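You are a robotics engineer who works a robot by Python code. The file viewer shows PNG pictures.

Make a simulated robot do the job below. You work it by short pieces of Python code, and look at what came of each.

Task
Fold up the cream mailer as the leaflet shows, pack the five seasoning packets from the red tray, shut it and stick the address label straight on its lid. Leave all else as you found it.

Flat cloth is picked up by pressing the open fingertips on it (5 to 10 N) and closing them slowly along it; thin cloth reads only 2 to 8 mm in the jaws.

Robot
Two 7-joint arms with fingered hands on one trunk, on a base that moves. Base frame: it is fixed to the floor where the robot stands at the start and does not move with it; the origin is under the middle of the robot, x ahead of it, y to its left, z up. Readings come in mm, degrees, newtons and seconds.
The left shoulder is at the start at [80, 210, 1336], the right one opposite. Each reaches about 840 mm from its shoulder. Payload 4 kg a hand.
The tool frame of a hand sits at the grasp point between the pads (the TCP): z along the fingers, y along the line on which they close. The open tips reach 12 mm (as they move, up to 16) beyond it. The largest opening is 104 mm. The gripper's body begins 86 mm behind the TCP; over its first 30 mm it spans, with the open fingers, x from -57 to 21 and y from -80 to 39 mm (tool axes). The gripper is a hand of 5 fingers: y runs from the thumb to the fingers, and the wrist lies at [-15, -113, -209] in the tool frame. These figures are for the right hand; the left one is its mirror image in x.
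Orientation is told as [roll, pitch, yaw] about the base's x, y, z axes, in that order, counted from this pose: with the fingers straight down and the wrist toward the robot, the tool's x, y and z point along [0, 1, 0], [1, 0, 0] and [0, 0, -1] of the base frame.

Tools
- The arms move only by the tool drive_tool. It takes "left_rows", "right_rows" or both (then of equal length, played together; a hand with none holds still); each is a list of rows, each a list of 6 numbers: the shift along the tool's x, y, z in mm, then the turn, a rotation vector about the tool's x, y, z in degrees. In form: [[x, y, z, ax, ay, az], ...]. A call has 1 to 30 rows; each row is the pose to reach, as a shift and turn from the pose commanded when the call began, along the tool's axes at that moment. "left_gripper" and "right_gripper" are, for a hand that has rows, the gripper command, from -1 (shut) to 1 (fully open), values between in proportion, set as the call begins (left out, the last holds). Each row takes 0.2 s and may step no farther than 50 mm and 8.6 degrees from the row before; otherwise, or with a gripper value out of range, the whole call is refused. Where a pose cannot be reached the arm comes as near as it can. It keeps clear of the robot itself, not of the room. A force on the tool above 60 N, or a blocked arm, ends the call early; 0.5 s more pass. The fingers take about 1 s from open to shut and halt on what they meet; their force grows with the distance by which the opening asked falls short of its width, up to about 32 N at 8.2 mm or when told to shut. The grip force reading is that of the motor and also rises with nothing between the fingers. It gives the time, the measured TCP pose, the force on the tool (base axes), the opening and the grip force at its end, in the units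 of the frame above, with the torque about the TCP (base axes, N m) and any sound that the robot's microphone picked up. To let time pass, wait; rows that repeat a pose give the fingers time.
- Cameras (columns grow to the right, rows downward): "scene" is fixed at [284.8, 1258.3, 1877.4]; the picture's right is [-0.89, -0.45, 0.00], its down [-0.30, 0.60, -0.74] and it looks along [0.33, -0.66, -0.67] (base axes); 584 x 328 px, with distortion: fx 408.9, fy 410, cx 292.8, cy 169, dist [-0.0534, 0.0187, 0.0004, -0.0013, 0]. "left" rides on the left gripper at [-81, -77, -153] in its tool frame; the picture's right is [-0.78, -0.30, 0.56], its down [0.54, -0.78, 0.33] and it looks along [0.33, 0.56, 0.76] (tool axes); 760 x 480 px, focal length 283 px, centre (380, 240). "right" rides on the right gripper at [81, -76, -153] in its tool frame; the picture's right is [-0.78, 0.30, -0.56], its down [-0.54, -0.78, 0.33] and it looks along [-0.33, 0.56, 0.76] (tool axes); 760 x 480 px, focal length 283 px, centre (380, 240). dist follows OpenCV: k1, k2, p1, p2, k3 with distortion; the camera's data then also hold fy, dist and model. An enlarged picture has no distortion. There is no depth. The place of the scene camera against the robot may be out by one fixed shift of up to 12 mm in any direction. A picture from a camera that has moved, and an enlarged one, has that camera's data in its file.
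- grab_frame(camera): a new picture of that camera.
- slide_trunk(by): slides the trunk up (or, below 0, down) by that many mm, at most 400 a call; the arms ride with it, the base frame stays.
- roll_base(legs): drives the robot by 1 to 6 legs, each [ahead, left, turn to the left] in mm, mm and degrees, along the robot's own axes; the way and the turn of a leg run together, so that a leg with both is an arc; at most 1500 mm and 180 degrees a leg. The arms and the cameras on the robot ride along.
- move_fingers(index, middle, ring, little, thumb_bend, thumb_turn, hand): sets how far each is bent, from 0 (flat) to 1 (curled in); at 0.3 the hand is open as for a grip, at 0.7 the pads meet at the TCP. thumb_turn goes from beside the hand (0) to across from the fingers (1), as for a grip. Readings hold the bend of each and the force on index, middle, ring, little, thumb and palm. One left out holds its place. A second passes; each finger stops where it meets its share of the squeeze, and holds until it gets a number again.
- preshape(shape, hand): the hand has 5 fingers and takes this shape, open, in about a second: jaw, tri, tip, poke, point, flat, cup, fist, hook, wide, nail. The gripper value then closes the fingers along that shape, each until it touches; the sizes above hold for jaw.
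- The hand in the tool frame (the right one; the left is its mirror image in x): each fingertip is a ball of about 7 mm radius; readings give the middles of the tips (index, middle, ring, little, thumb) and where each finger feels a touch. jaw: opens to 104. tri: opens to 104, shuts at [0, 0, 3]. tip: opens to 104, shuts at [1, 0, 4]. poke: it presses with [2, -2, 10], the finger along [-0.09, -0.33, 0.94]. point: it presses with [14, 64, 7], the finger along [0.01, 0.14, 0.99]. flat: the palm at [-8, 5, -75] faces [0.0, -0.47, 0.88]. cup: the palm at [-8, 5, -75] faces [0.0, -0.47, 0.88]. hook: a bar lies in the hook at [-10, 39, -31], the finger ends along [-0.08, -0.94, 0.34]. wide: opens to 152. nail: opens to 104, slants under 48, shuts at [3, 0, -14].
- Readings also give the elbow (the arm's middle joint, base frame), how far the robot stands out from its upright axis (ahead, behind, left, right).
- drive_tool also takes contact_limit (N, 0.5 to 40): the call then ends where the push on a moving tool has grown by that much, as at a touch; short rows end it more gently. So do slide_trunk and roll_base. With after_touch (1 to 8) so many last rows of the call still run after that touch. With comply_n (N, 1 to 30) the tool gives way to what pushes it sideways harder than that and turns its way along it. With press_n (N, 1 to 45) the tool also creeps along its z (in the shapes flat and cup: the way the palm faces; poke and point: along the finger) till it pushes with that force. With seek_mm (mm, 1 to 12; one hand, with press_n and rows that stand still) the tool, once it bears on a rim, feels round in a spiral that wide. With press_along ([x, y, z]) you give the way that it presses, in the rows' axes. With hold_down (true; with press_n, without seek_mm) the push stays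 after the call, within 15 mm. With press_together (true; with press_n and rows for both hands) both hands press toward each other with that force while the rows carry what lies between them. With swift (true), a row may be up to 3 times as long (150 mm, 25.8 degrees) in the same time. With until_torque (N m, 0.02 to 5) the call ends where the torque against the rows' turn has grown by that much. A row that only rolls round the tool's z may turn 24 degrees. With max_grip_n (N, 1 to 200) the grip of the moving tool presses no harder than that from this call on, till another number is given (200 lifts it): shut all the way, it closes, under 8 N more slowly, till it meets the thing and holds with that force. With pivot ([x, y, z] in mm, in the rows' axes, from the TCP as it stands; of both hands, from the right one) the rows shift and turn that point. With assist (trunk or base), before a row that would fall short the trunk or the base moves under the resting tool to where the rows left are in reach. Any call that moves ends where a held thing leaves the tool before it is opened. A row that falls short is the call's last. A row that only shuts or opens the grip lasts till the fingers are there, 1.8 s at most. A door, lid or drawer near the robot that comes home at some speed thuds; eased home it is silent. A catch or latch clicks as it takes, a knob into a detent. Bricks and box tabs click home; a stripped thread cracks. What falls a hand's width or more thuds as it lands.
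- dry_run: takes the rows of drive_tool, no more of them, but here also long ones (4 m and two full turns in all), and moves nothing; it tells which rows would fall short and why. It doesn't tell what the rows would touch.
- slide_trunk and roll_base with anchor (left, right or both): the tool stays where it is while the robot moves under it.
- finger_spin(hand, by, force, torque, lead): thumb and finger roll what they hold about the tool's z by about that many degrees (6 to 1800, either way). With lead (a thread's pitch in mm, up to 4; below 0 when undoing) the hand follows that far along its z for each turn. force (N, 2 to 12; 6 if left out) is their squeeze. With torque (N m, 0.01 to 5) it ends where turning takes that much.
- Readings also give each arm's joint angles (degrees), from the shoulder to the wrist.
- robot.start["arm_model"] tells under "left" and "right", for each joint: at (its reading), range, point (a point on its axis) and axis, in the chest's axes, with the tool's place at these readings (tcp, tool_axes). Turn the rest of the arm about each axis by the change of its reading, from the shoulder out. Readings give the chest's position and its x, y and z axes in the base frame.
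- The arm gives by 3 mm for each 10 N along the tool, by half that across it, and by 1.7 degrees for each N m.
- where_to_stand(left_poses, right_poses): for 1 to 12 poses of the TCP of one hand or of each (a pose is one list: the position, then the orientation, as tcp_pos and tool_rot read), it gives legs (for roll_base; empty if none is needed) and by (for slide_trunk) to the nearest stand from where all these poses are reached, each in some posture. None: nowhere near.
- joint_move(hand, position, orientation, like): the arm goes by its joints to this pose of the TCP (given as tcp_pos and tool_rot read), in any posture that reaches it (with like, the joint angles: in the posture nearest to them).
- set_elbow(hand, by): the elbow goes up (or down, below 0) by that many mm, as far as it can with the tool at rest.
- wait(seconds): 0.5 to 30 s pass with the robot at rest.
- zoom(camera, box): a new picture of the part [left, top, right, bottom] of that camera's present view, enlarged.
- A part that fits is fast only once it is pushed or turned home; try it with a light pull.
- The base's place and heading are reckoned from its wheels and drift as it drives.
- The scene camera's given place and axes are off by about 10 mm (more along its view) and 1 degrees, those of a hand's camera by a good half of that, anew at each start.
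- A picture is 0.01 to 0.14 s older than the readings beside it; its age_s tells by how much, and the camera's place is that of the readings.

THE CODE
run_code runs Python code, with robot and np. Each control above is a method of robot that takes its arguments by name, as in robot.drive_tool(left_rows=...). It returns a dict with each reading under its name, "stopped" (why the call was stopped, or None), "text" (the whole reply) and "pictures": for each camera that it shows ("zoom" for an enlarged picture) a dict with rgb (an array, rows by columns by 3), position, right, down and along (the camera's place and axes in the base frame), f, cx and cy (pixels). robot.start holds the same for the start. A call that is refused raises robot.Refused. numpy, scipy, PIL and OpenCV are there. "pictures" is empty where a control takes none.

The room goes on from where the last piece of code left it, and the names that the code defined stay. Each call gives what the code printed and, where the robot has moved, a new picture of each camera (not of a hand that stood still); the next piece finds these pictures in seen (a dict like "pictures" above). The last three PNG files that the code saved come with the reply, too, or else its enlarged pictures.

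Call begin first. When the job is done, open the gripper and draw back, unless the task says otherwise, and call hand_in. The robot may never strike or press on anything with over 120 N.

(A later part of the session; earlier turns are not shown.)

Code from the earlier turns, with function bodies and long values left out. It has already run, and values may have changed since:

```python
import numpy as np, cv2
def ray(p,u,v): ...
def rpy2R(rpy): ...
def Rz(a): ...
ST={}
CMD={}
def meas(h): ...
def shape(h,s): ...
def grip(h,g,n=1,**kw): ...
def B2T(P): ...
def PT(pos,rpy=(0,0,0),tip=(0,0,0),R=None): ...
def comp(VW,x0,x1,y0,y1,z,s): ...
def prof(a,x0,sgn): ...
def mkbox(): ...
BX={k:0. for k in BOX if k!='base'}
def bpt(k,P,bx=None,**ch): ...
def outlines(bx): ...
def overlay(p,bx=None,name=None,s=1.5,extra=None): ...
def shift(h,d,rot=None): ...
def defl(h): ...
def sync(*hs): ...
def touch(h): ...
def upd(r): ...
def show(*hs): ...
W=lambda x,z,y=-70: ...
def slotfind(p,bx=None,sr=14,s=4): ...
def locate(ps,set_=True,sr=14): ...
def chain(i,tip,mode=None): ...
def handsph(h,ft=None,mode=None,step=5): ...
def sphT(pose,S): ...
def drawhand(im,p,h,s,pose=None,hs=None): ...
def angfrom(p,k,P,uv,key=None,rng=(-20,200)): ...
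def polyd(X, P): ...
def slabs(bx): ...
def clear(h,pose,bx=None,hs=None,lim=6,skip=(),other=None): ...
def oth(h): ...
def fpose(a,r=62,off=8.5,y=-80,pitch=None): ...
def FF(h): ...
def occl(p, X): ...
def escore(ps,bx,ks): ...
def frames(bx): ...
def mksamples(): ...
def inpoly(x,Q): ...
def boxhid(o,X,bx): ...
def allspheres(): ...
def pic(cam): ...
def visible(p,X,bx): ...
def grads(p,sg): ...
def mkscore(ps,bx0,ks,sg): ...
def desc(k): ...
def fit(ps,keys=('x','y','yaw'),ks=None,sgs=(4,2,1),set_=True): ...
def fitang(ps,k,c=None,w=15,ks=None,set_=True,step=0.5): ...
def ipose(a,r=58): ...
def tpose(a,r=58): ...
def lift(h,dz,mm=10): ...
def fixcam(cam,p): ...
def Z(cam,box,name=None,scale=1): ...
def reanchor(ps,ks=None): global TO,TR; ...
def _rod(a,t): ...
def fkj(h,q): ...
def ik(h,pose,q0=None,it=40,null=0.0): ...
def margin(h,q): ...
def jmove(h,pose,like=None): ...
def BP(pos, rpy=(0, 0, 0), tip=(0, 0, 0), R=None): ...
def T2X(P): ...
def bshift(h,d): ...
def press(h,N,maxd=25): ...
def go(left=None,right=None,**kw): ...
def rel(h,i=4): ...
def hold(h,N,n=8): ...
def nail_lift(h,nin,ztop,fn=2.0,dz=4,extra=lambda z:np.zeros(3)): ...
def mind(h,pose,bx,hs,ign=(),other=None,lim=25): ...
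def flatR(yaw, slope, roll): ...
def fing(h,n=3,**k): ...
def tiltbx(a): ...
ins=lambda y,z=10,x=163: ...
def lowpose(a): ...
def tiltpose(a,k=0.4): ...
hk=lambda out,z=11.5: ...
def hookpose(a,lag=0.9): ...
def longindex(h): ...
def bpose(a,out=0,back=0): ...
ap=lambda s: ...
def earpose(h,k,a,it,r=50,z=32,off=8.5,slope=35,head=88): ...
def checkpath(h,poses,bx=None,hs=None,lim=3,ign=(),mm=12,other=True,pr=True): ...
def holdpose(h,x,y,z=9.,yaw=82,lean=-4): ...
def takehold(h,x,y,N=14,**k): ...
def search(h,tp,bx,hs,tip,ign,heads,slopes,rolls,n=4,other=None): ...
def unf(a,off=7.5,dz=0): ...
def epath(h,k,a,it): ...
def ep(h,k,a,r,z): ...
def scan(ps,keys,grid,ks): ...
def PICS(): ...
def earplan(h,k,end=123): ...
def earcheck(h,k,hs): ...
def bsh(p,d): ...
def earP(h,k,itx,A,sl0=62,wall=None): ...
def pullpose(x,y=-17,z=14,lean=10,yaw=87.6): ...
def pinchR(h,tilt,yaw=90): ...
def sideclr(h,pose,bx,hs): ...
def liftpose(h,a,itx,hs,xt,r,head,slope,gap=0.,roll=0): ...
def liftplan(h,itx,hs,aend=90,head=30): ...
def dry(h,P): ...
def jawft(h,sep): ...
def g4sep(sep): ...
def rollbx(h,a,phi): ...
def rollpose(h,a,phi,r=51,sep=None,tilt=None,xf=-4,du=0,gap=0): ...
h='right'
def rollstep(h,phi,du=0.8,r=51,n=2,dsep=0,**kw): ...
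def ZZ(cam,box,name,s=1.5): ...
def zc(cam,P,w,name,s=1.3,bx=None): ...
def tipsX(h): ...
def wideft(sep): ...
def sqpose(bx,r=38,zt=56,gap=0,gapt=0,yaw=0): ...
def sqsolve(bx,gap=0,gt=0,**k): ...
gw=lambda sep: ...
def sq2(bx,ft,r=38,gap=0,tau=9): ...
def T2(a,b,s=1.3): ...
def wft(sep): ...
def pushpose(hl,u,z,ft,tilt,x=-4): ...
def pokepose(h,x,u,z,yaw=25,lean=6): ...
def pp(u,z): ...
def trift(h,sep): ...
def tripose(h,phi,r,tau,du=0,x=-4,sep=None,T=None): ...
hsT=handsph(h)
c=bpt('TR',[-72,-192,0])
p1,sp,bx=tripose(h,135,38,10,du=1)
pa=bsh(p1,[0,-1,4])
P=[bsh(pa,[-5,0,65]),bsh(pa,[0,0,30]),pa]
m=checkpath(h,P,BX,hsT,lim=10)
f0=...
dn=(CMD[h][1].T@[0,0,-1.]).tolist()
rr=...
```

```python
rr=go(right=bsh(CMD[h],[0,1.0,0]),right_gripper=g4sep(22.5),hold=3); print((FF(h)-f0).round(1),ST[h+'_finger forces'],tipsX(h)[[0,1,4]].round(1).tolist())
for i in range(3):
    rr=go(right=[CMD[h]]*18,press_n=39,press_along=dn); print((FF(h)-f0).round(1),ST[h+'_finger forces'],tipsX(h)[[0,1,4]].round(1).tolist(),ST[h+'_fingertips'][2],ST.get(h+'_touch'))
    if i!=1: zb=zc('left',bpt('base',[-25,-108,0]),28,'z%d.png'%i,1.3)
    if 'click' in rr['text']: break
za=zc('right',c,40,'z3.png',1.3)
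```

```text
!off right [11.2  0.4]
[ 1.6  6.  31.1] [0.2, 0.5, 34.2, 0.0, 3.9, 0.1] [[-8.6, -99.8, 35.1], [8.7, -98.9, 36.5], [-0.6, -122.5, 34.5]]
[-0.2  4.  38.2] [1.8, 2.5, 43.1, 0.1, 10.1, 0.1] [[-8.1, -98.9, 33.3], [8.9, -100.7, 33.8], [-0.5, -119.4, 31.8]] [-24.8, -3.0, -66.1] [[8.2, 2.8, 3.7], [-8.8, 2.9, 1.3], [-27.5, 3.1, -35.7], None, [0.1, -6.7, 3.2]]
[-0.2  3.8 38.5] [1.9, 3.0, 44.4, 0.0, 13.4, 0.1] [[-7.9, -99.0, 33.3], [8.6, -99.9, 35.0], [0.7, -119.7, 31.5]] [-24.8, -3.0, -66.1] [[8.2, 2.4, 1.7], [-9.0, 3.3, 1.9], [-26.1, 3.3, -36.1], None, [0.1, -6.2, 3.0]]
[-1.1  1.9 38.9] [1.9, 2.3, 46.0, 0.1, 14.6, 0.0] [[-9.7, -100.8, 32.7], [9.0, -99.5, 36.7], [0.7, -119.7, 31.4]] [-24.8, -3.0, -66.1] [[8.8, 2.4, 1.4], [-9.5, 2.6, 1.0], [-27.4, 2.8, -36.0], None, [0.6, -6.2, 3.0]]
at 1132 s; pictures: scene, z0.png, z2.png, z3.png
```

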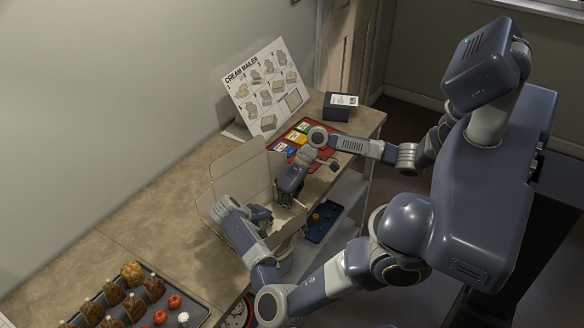

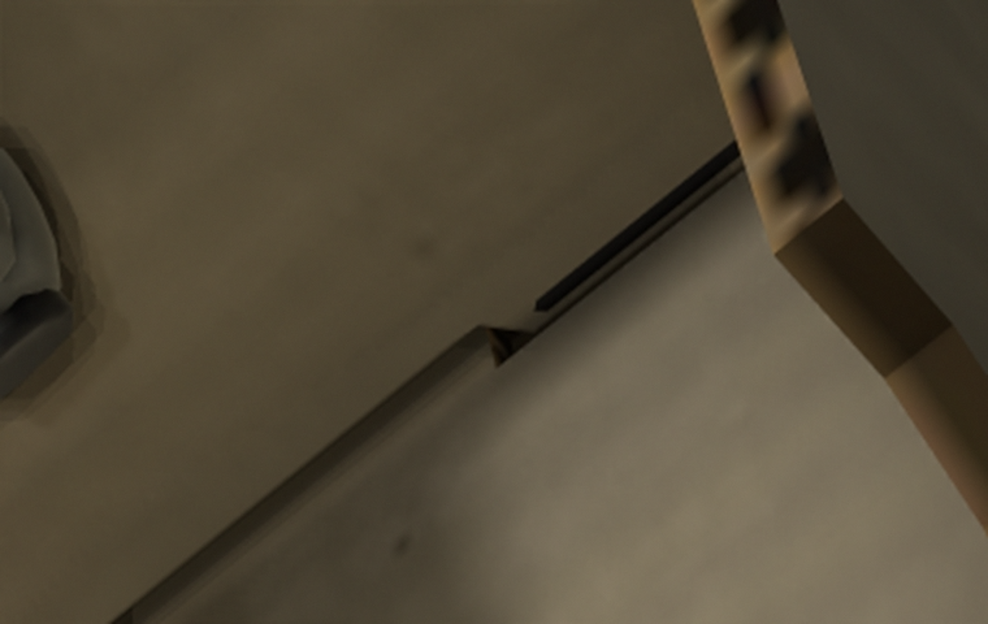

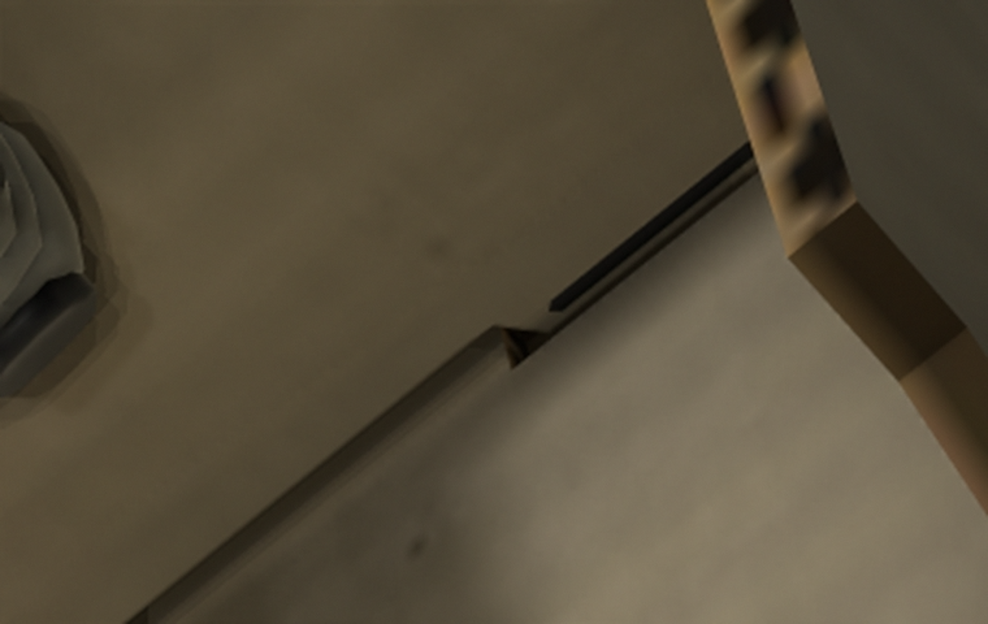

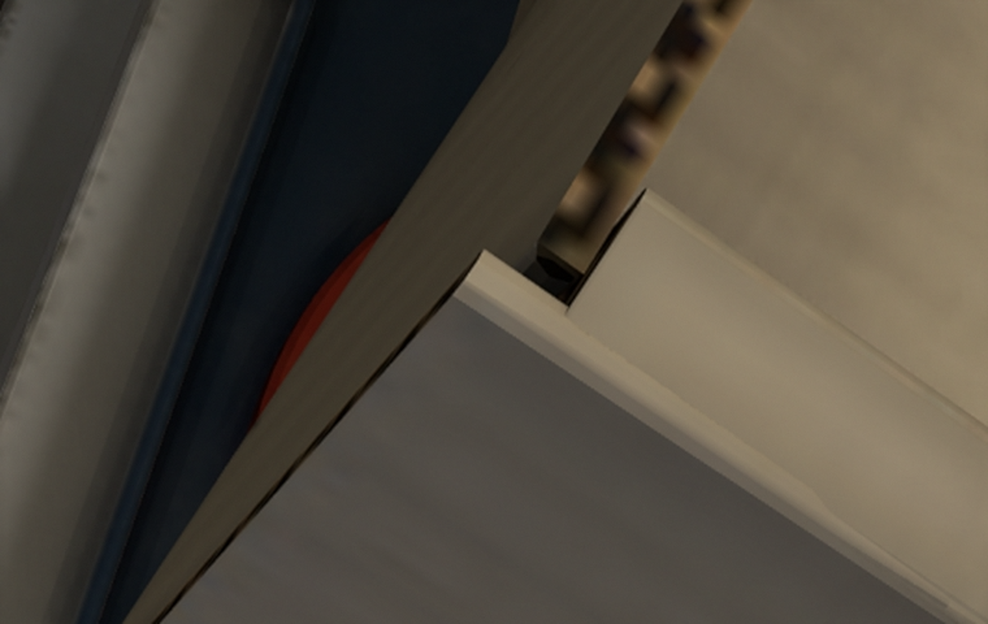

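```python
rr=go(right=[CMD[h]]*8,press_n=12,press_along=dn); print((FF(h)-f0).round(1),ST[h+'_finger forces'],tipsX(h)[[0,1,4]].round(1).tolist())
rr=go(right=bsh(CMD[h],[0,0,7]),mm=2,hold=2); print((FF(h)-f0).round(1),ST[h+'_finger forces'],tipsX(h)[[0,1,4]].round(1).tolist())
zb=zc('left',bpt('base',[-25,-108,0]),28,'z1.png',1.3)
rr=go(right=bsh(CMD[h],[0,1,3]),right_gripper=g4sep(29),hold=3); print((FF(h)-f0).round(1),ST[h+'_finger forces'],tipsX(h)[[0,1,4]].round(1).tolist())
zb=zc('left',bpt('base',[-25,-108,0]),28,'z2.png',1.3)
rr=go(right=bsh(CMD[h],[0,2,3]),right_gripper=g4sep(38),hold=3); print((FF(h)-f0).round(1),ST[h+'_finger forces'],tipsX(h)[[0,1,4]].round(1).tolist())
zb=zc('left',bpt('base',[-25,-108,0]),28,'z3.png',1.3)
```

```text
!!resync right [13.5  0.6]
[ 0.6  3.1 15.1] [3.6, 4.5, 20.0, 0.0, 12.8, 0.0] [[-10.2, -102.7, 34.4], [8.0, -101.3, 36.4], [-0.4, -120.5, 34.4]]
[ 2.1  3.4 -1.5] [3.8, 5.2, 8.9, 0.0, 10.6, 0.1] [[-10.7, -102.9, 38.3], [8.3, -103.6, 37.7], [-1.8, -122.2, 35.7]]
[ 0.2 -1.4 -4.6] [0.5, 1.6, 0.1, 0.1, 3.4, 0.0] [[-9.2, -102.1, 39.8], [8.6, -102.1, 41.3], [-2.2, -123.4, 38.9]]
[ 0.  -0.2 -0.3] [0.3, 0.2, 0.0, 0.0, 0.0, 0.0] [[-10.7, -91.5, 42.6], [6.2, -89.1, 44.3], [-1.9, -130.2, 40.4]]
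at 1138 s; pictures: scene, right, z1.png, z2.png, z3.png
```

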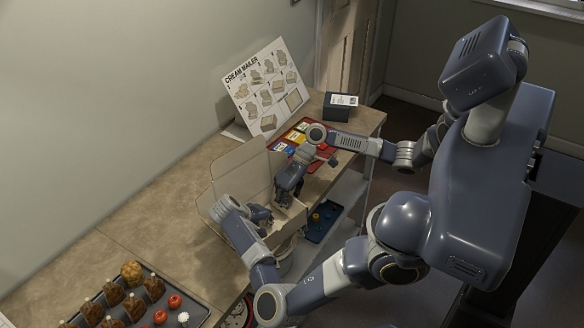

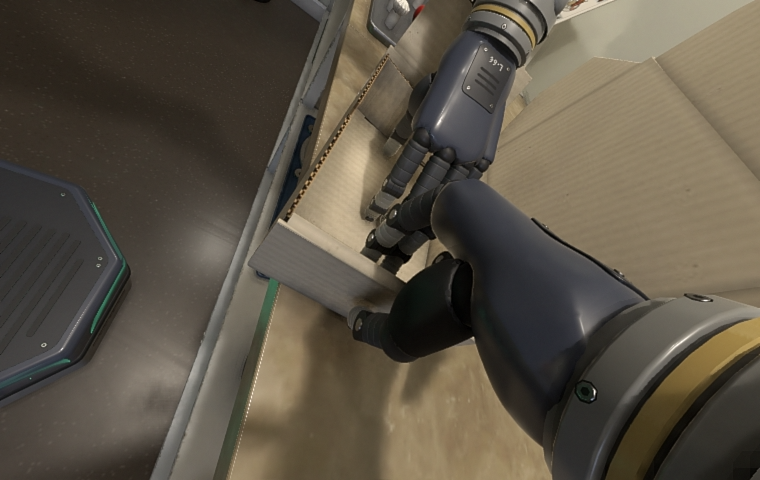

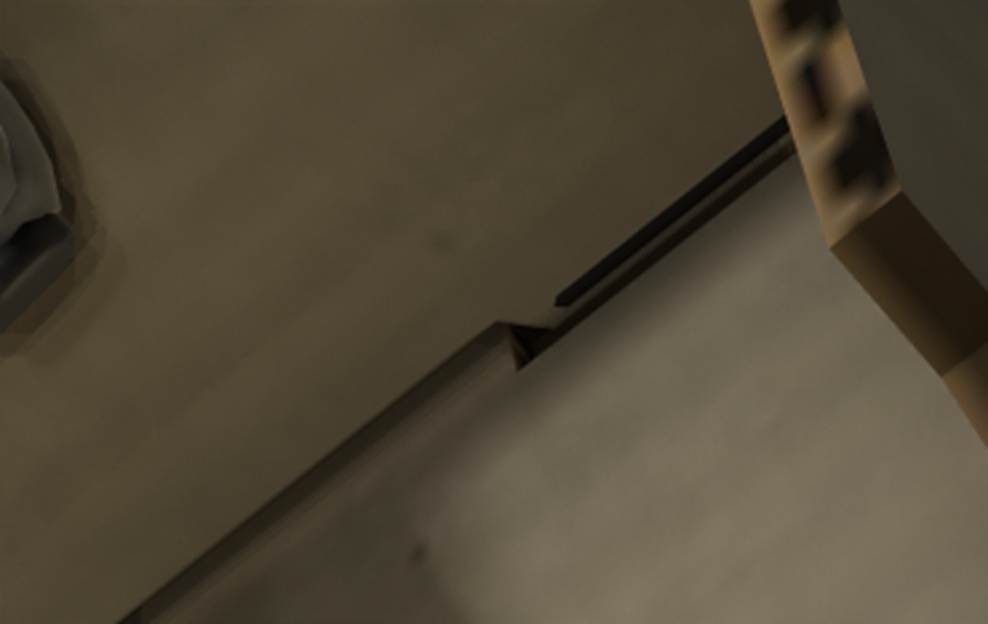

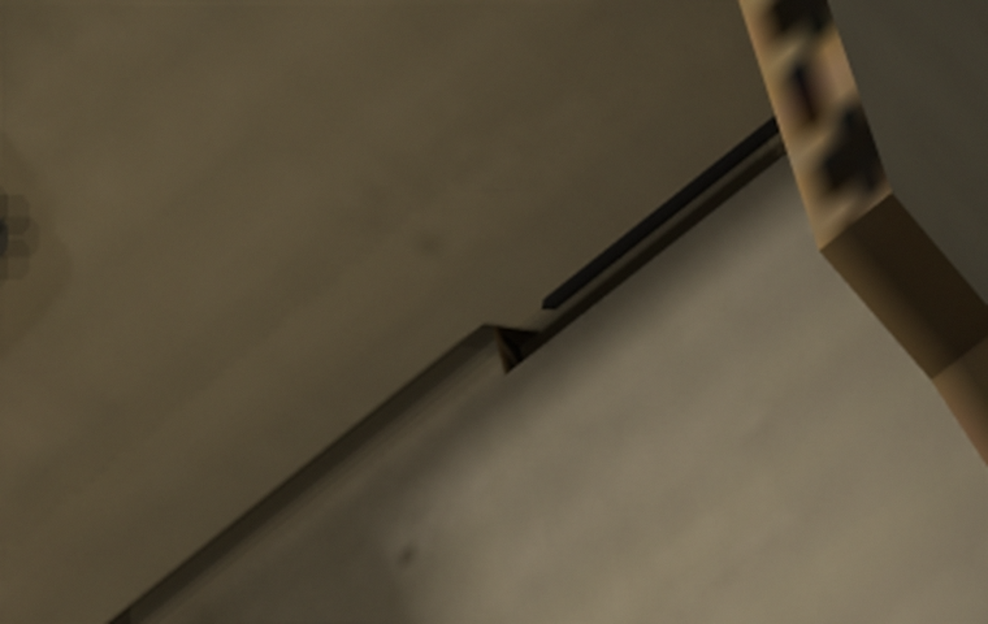

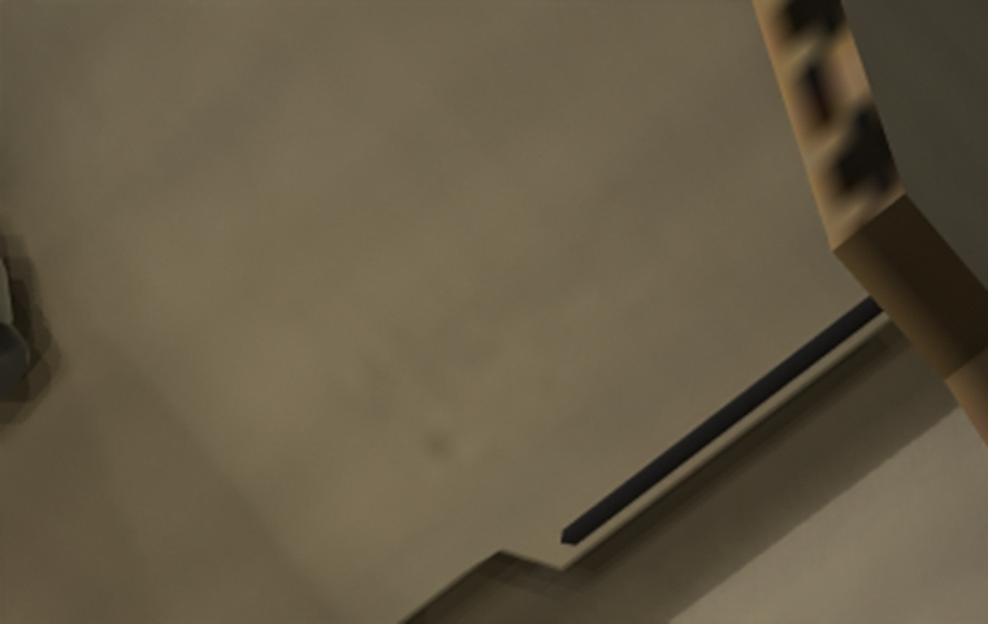

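```python
for sp,dy in((48,3),(58,2)):
    go(right=bsh(CMD[h],[0,dy,3]),right_gripper=g4sep(sp),hold=2)
go(right=bsh(CMD[h],[0,-3,25]),mm=6); go(right=bsh(CMD[h],[-10,-20,50]),mm=15,hold=1); grip(h,-0.8,3)
ps=PICS(); BX.update(SR=85,TR=60,IR=90); fit(ps,['x','y','yaw'],sgs=(3,2,1)); fit(ps,['F','B','SR','TR','IR'],sgs=(3,2,1))
zs=[zc('right',c,25,'z0.png'),zc('left',c,25,'z0.png')]
R=rpy2R([0,-55,0]); pv=BP([-185,-113,84],R=R,tip=[81,-76,-153]); hsT=handsph(h)
P=[bsh(CMD[h],[-10,-70,0]),bsh(pv,[0,-10,50]),pv]; m=checkpath(h,P,BX,hsT,lim=15); r=dry(h,P)
if m>6 and 'fall short' not in r['text']:
    go(right=P,mm=18,deg=7,hold=3)
    zv=zc('right',c,40,'z1.png',1.5); overlay(zv,BX,'z2.png',1.5)
```

```text
fit {'x': -67.4, 'y': 1.4, 'yaw': -13.3} score 0.40 n 956
fit {'F': 90.5, 'B': 85.2, 'SR': 87.7, 'TR': 60.5, 'IR': 88.6} score 0.42 n 927
path right 32 min 15 {} ikerr 0.3 q [  81.  -52.  -37.   93.  113.  -43. -155.]
every row is in reach
right fingertips at the last pose, as now bent (base frame): [[676.0, 397.0, 926.0], [671.0, 379.0, 927.0], [610.0, 384.0, 946.0], [599.0, 374.0, 948.0], [658.0, 393.0, 906.0]]
at 1149 s; pictures: scene, right, z0.png, z1.png, z2.png
```

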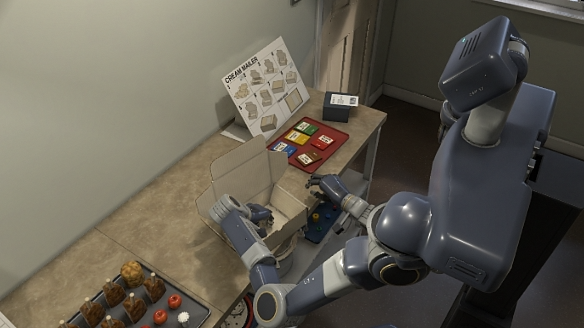

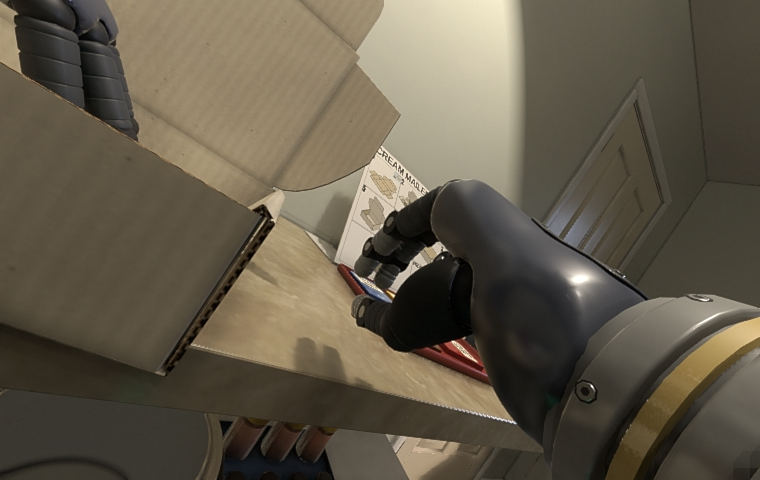

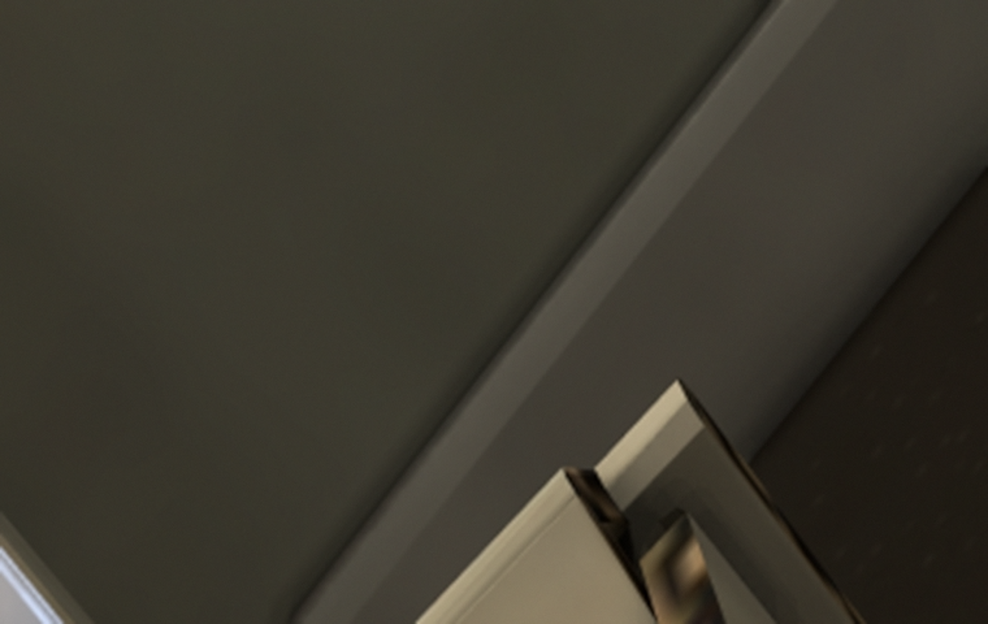

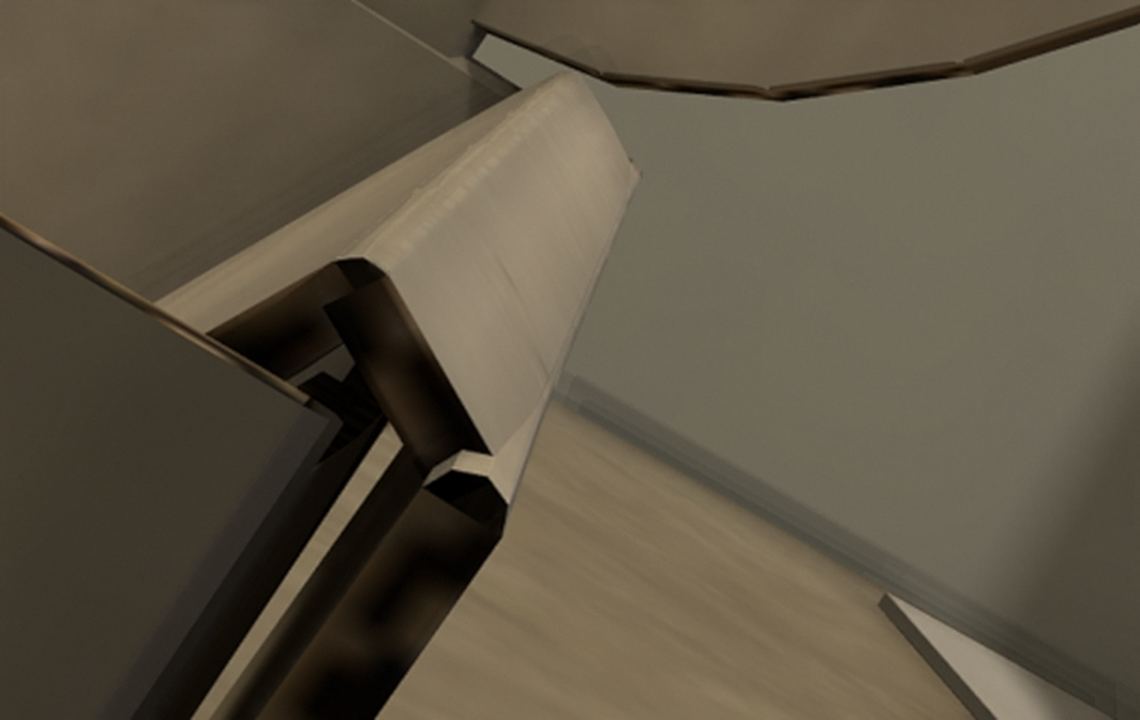

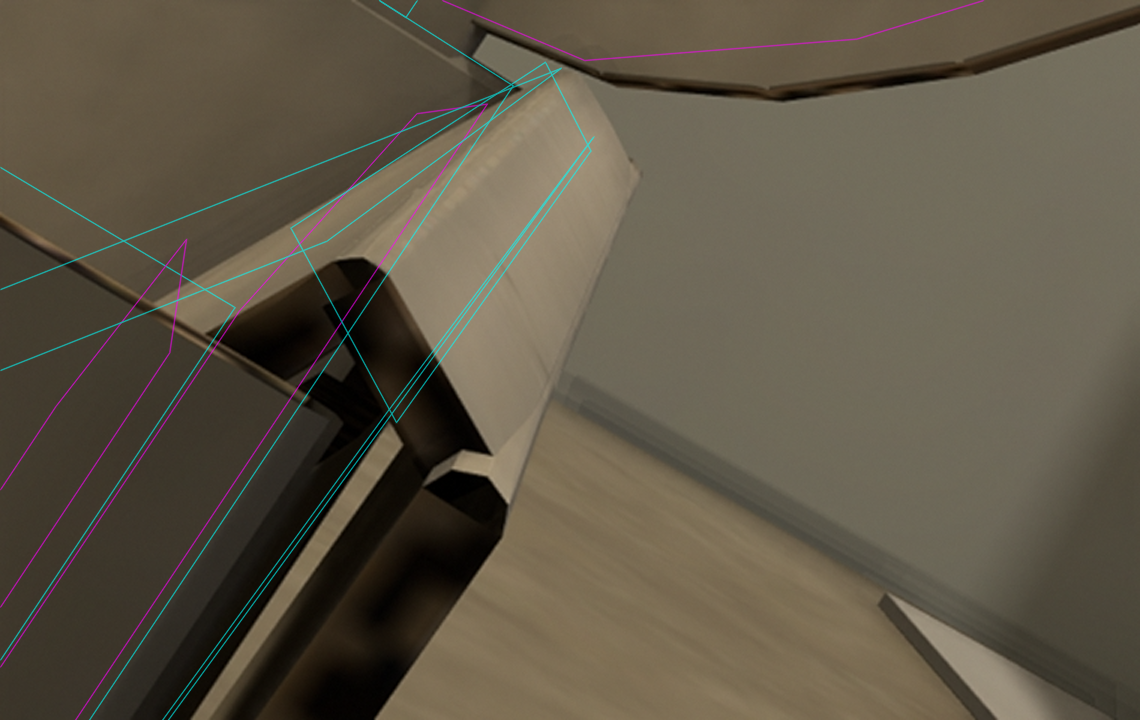

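```python
def onx(p,u,v,x):
    o,d=ray(p,u,v); o2=T2X(B2T(o)); d2=T2X(B2T(o+d))-o2; t=(x-o2[0])/d2[0]; return (o2+t*d2).round(1)
print('outer hinge',onx(zv,465/1.5,510/1.5,-75.4),'inner hinge',onx(zv,355/1.5,290/1.5,-72),'F top',onx(zv,335/1.5,418/1.5,-75.4))
print('wall faces',onx(zv,425/1.5,487/1.5,-75.4),onx(zv,503/1.5,535/1.5,-75.4))
zw=zc('right',bpt('base',[-75,-117,0]),35,'z1.png',1.5)
zl=zc('left',bpt('IR',[-45,-262,0]),45,'z2.png',1.5); overlay(zl,BX,'z2.png',1.5)
```

```text
outer hinge [ -75.4 -120.9   70.5] inner hinge [ -72.  -115.    73.9] F top [ -75.4 -116.5   70.9]
wall faces [ -75.4 -119.7   70.5] [ -75.4 -122.2   70.4]
at 1149 s; pictures: z1.png, z2.png
```

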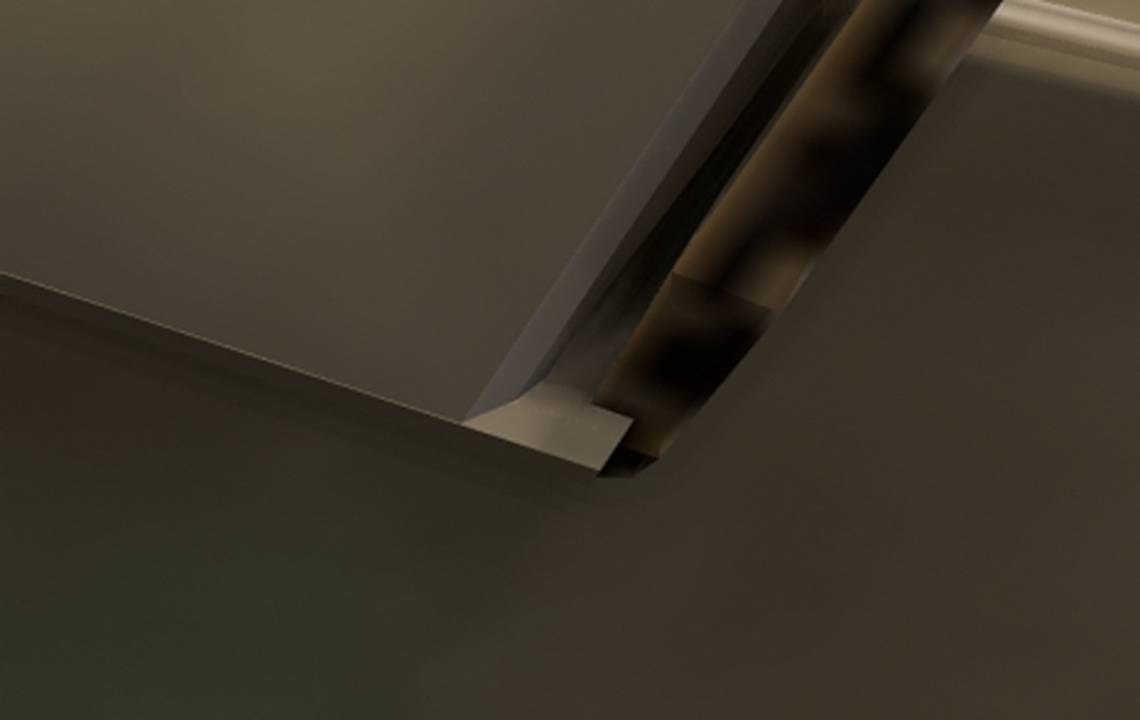

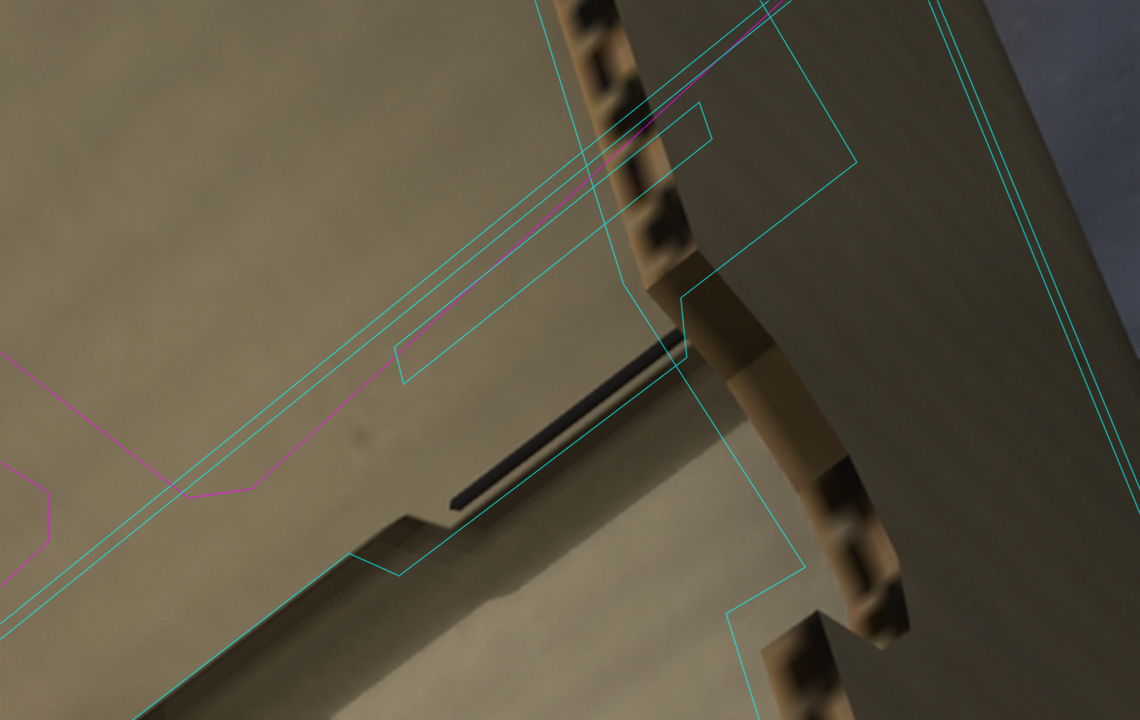

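```python
print('floor hinge',onx(zw,627/1.5,440/1.5,-75.4),onx(zw,595/1.5,402/1.5,-75.4),onx(zw,600/1.5,472/1.5,-75.4))
for x in(-24,-26,-28,-30): print(x,'tip',onx(zl,452/1.5,527/1.5,x),'notch',onx(zl,407/1.5,515/1.5,x+2))
zsn=zc('scene',bpt('IR',[0,-262,0]),50,'z1.png',2.2)
print(zsn['rgb'].shape)
```

```text
floor hinge [ -75.4 -119.2    0.3] [ -75.4 -118.     1. ] [ -75.4 -119.1   -0.8]
-24 tip [-24.  -90.7   0. ] notch [-22.  -91.5   3. ]
-26 tip [-26.  -86.1   3.8] notch [-24.  -87.    6.6]
-28 tip [-28.  -81.6   7.6] notch [-26.  -82.5  10.3]
-30 tip [-30.  -77.   11.4] notch [-28.  -78.   13.9]
(327, 584, 3)
at 1149 s; pictures: z1.png
```

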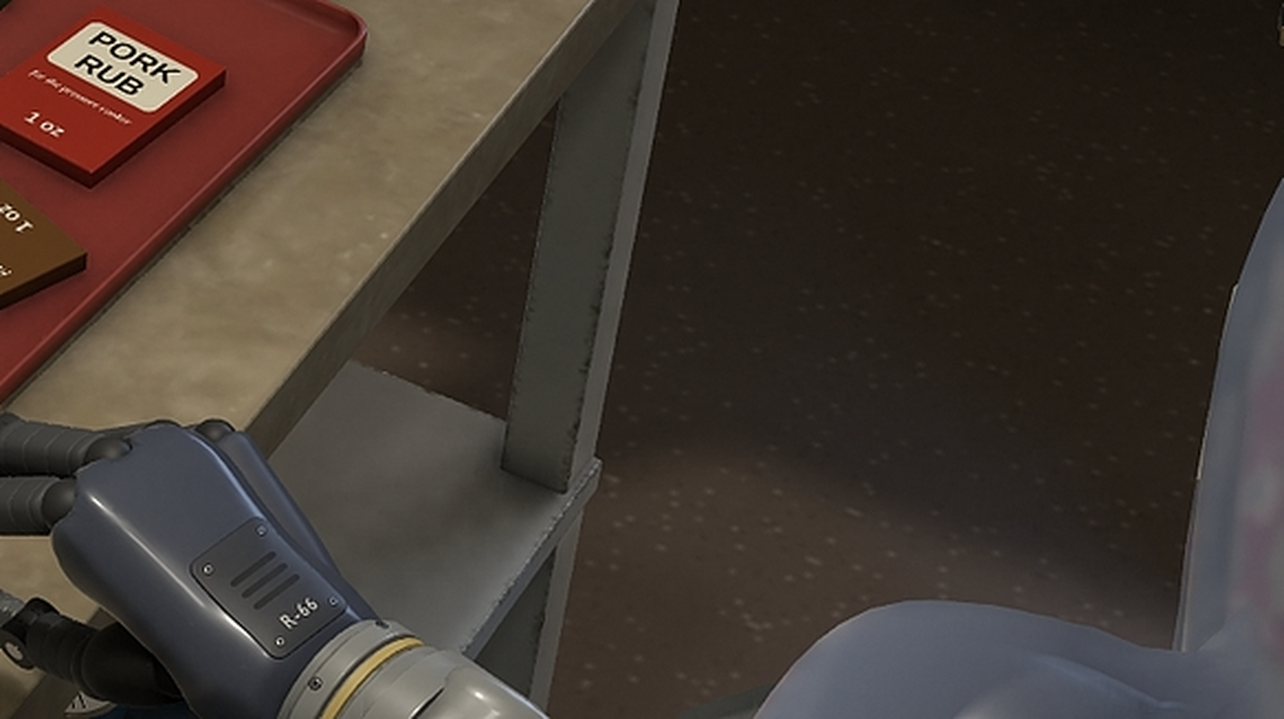

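```python
go(right=[bsh(CMD[h],[0,-25,60])],mm=18)
p=BP([-20,-235,150],R=pinchR('right',35)); print(checkpath(h,[p],BX,hsT,lim=15)); dry(h,[p]); go(right=p,mm=20,deg=7,hold=1)
itR,hsR=longindex(h); it=itR; print(np.round(ST['right_joint angles']))
tp=bpt('B',[74+58,-96,-9.5],B=90)
for o in search(h,tp,dict(BX,B=90),hsR,itR,[('ix2','B')],[95,105,115,125],[15,25,35],[-20,0,20],n=8,other=oth(h)): print(o)
```

```text
path right 19 min 15 {} ikerr 0 q [  53.   30.  -34.   81.   91. -100.  -76.]
15
every row is in reach
right fingertips at the last pose, as now bent (base frame): [[644.0, 368.0, 1014.0], [661.0, 362.0, 1014.0], [661.0, 310.0, 1051.0], [671.0, 300.0, 1055.0], [645.0, 345.0, 1000.0]]
fing 3 [[3.3, -14.2, -3.5], [-8.6, -3.3, -47.2], [-24.6, -7.1, -55.7], [-36.3, -9.9, -61.8], [15.9, 7.8, -38.7]]
[ 56.  31. -38.  82.  93. -98. -75.]
at 1159 s; pictures: scene, right
```

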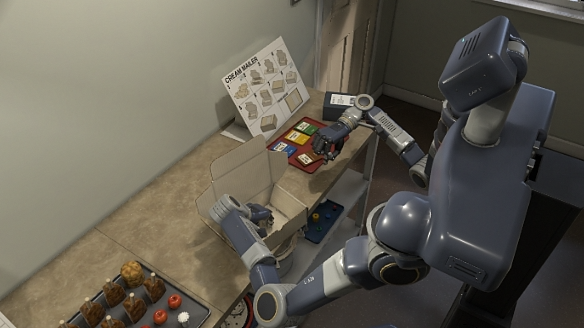

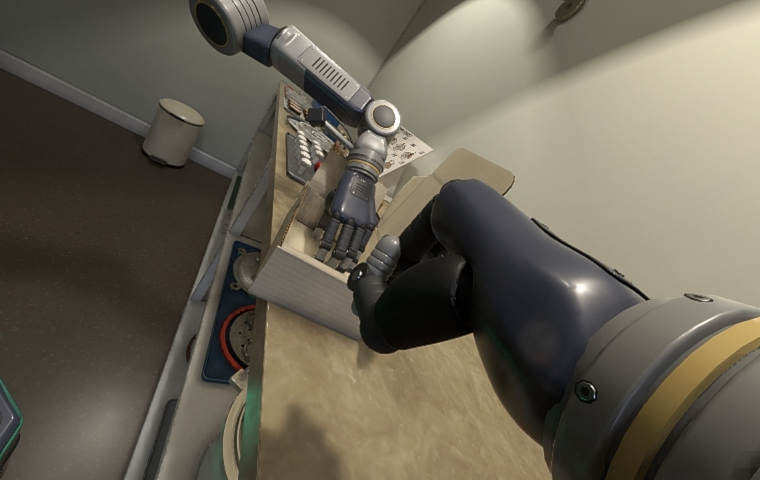

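```python
shape(h,'jaw'); grip(h,1,4); print(ST['right_fingertips'])
itR,hsR=longindex(h); it=itR
tp=bpt('B',[74+58,-96,-9.5],B=90)
for o in search(h,tp,dict(BX,B=90),hsR,itR,[('ix2','B'),('ix1','B')],[88,95,102,110],[12,20,28],[-15,0,15],n=8,other=oth(h)): print(o)
```

```text
[[5.4, 57.2, 2.8], [-10.0, 59.0, 4.1], [-27.1, 58.9, -0.3], [-43.4, 55.8, -17.6], [-0.7, -59.4, 2.2]]
fing 3 [[11.5, 95.7, -24.0], [-9.5, -2.7, -46.1], [-25.3, -6.9, -54.6], [-37.4, -8.4, -61.0], [5.9, -3.7, -41.6]]
(3.1, 102, 28, -15, ('ix1', 'SR'), 29)
(3.6, 102, 28, 0, ('ix2', 'eBR'), 22)
(5.1, 110, 28, -15, ('ix2', 'eBR'), 5)
(3.9, 102, 28, 15, ('ix2', 'eBR'), 14)
(3.0, 102, 20, -15, ('ix2', 'SR'), 18)
(1.5, 95, 28, 15, ('ix1', 'SR'), 31)
(3.4, 102, 20, 0, ('ix2', 'SR'), 7)
(1.1, 95, 20, 0, ('ix2', 'SR'), 29)
at 1168 s; pictures: scene, right
```

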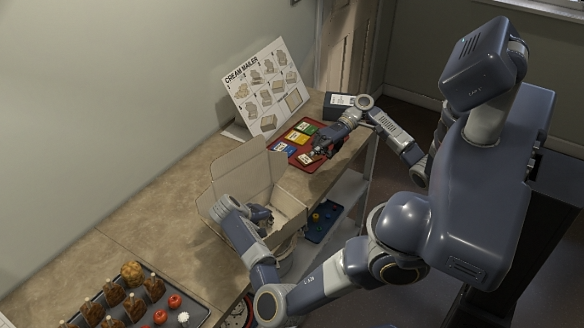

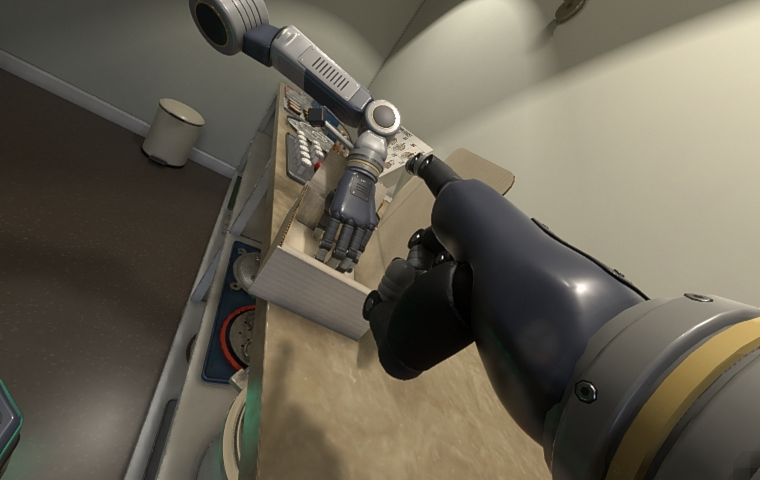

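```python
def lpose(a,back=0,out=0,zz=84):
    R=Rz(BX['yaw'])@flatR(98,28,-5); tp=bpt('lid',[74+zz,-90,-9.5-back],B=a,lid=0)-out*Rz(BX['yaw']+98)[:,0]
    return PT(tp,R=R,tip=itR)
P=[bsh(lpose(85,back=12,out=90),[0,0,45]),lpose(85,back=12,out=50),lpose(85,back=8)]
m=checkpath(h,P,BX,hsR,lim=14); r=dry(h,P+[lpose(97)]); print(clear(h,lpose(94),dict(BX,B=92),hsR,lim=10,other=oth(h)),clear('left',meas('left'),dict(BX,B=93),lim=20))
if m>4 and 'fall short' not in r['text']:
    go(right=P[:2],mm=18); go(right=P[2],mm=10,hold=2); f0=FF(h)
    for a in(90,94,97):
        go(right=lpose(a),mm=4,hold=3); ps=PICS(); b=fit(ps,['B','lid'],sgs=(6,3,1.5),set_=False,ks=['B','lid','tuck','DL']); BX.update(B=b['B']); print(a,(FF(h)-f0).round(1),ST[h+'_finger forces'][0],ST[h+'_fingertips'][0])
        if b['B']>91: break
    overlay(ps[1],b,'o1.png',1.5); overlay(ps[2],b,'o2.png',1.5)
```

```text
path right 26 min 5.9 {('ix2', 'DR'): (5.9, 8), ('ix2', 'lid'): (9.5, 25), ('ix2', 'B'): (13.7, 25), ('ix1', 'lid'): (10.8, 25), ('ix1', 'DR'): (10.8, 25)} ikerr 0.1 q [ 22.  60. -45.  31.  83. -81. -96.]
every row is in reach
right fingertips at the last pose, as now bent (base frame): [[781.0, 461.0, 943.0], [786.0, 358.0, 955.0], [801.0, 351.0, 963.0], [812.0, 348.0, 970.0], [772.0, 361.0, 948.0]]
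{('ix2', 'B'): 6.7, ('ix2', 'lid'): -1.8, ('ix1', 'lid'): 1.3, ('ix2', 'DR'): -0.2, ('ix1', 'DR'): 1.3} {('md2', 'base'): 1.4, ('ix1', 'base'): 19.5, ('th2', 'base'): 0.7, ('rg2', 'base'): 6.5, ('md1', 'base'): 17.2, ('ix2', 'base'): -0.1, ('th0', 'eFL'): 16.9, ('th2', 'eFL'): 11.7, ('th1', 'eFL'): 11.7, ('md2', 'table'): 2.9, ('th2', 'table'): 2.2, ('rg2', 'table'): 8.0, ('md1', 'table'): 18.7, ('ix2', 'table'): 1.4}
  !off right [4.9 1.7]
  !off right [6.2 1.7]
  !off right [6.9 1.7]
fit {'B': 94.4, 'lid': -5.3} score 0.55 n 111
90 [ 0.9  0.2 -0.6] 0.6 [12.1, 101.5, -31.1]
at 1175 s; pictures: scene, right, o1.png, o2.png
```

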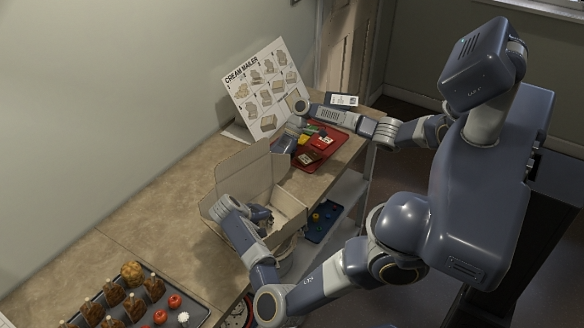

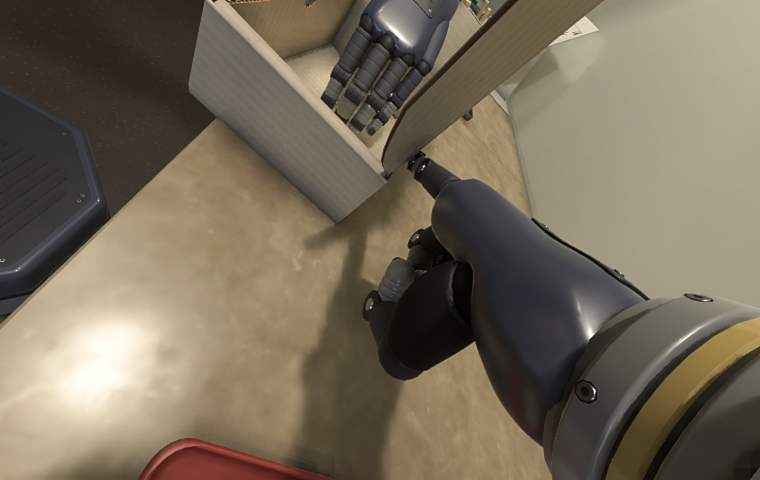

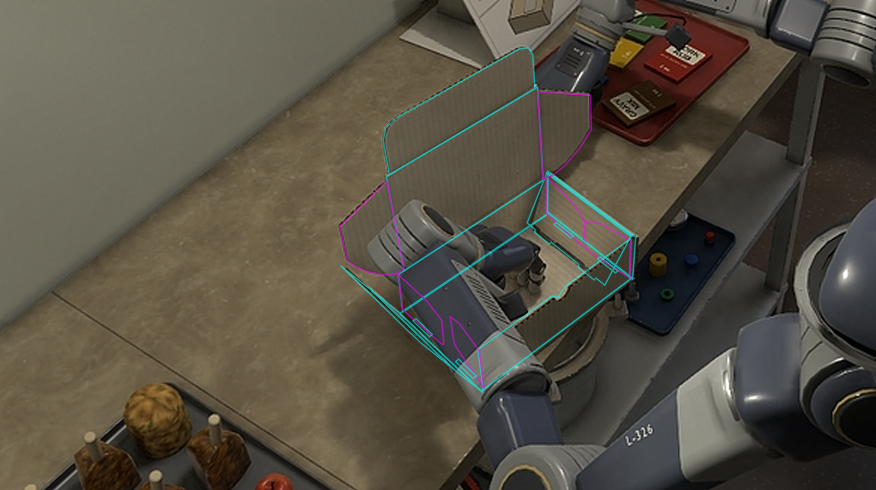

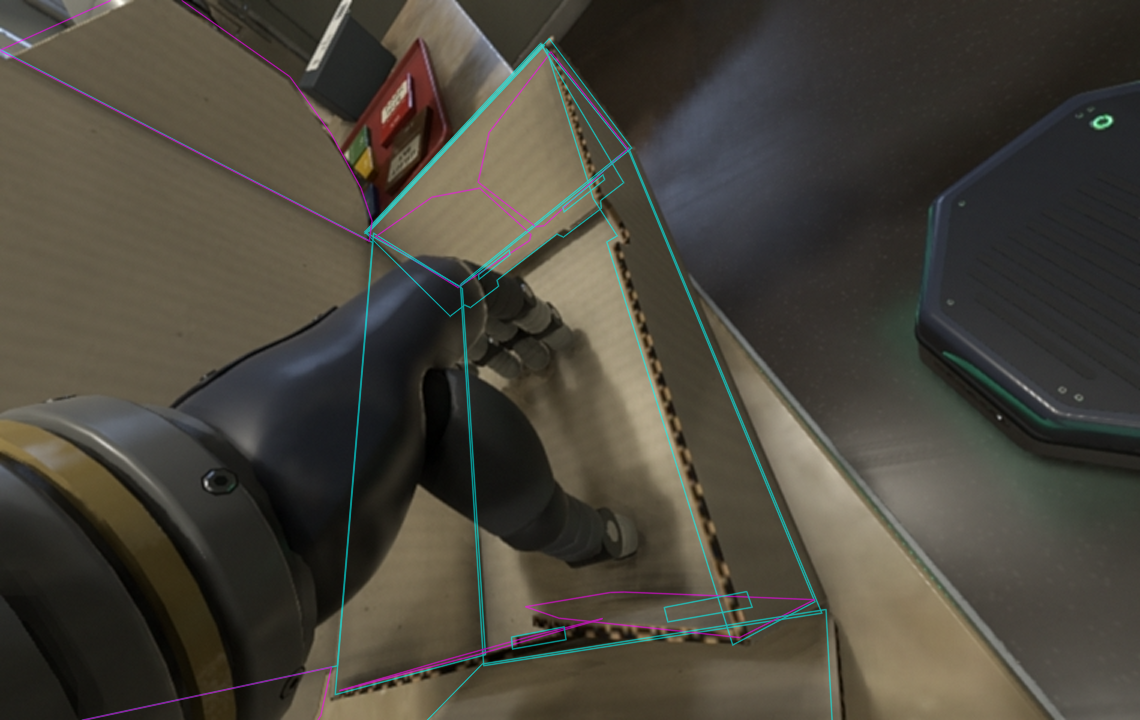

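```python
BX.update(B=90,lid=0)
def lidang():
    ps=PICS(); b=fit(ps,['B'],sgs=(5,2.5,1.5),set_=False,ks=['lid','tuck','DL']); return ps,b
for a in(94,98):
    go(right=lpose(a),mm=4,hold=3); ps,b=lidang(); BX['B']=b['B']; print(a,(FF(h)-f0).round(1),ST[h+'_finger forces'][0],ST[h+'_fingertips'][0])
for i in range(3):
    upd(robot.wait(seconds=5)); print((FF(h)-f0).round(1),ST[h+'_finger forces'][0],ST[h+'_fingertips'][0])
ps,b=lidang()
go(right=[lpose(86,back=6)],mm=5,hold=2); ps,b=lidang(); BX['B']=b['B']
go(right=[lpose(85,back=12,out=50),bsh(lpose(85,back=12,out=90),[0,0,45])],mm=15)
p=BP([-10,-200,150],R=pinchR('right',15)); print(checkpath(h,[p],BX,hsR,lim=15)); go(right=p,mm=20,deg=7)
shape(h,'jaw'); grip(h,1,3); shape(h,'tri'); grip(h,g4sep(60),3); print(ST['right_fingertips'])
ps=PICS(); fit(ps,['x','y','yaw'],sgs=(3,2,1)); fit(ps,['F','B','SR','TR','IR'],sgs=(3,2,1)); overlay(ps[2],BX,'o2.png',1.5); overlay(ps[0],BX,'o0.png',1.5)
```

```text
!off right [5.  1.9]
fit {'B': 94.0} score 0.51 n 111
94 [4.  0.3 1.3] 1.4 [13.7, 87.8, -17.0]
  !off right [6.2 1.9]
fit {'B': 94.7} score 0.47 n 111
98 [ 5.4 -0.9  0.6] 2.9 [11.6, 99.2, -28.9]
[ 3.5 -0.7 -0.2] 2.9 [11.7, 93.0, -21.2]
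[ 3.5 -0.9 -0.8] 1.8 [10.9, 94.7, -22.4]
[ 3.  -0.2  0.1] 1.8 [8.9, 101.8, -30.5]
fit {'B': 94.5} score 0.45 n 111
  !off right [6.4 1.4]
fit {'B': 94.5} score 0.46 n 111
  !off right [7.5 1.3]
path right 15 min -8.5 {('ix2', 'DR'): (-8.5, 8), ('ix1', 'DR'): (-8.5, 8), ('ix0', 'DR'): (9.1, 9)} ikerr 0.3 q [ 49.  39. -47.  89.  80. -93. -61.]
-8.5
  >> stopped in row 9 (left hand): the held thing left the tool; the commanded pose is now the measured one
[[8.1, 29.9, 4.2], [-9.5, 30.6, 4.0], [-24.6, -7.1, -55.4], [-36.2, -8.3, -60.1], [0.4, -30.7, 2.1]]
fit {'x': -56.4, 'y': 1.3, 'yaw': -16.5} score 0.12 n 818
fit {'F': 73.7, 'B': 93.2, 'SR': 161.8, 'TR': 129.0, 'IR': 19.7} score 0.13 n 1164
at 1205 s; pictures: scene, right, o2.png, o0.png
```

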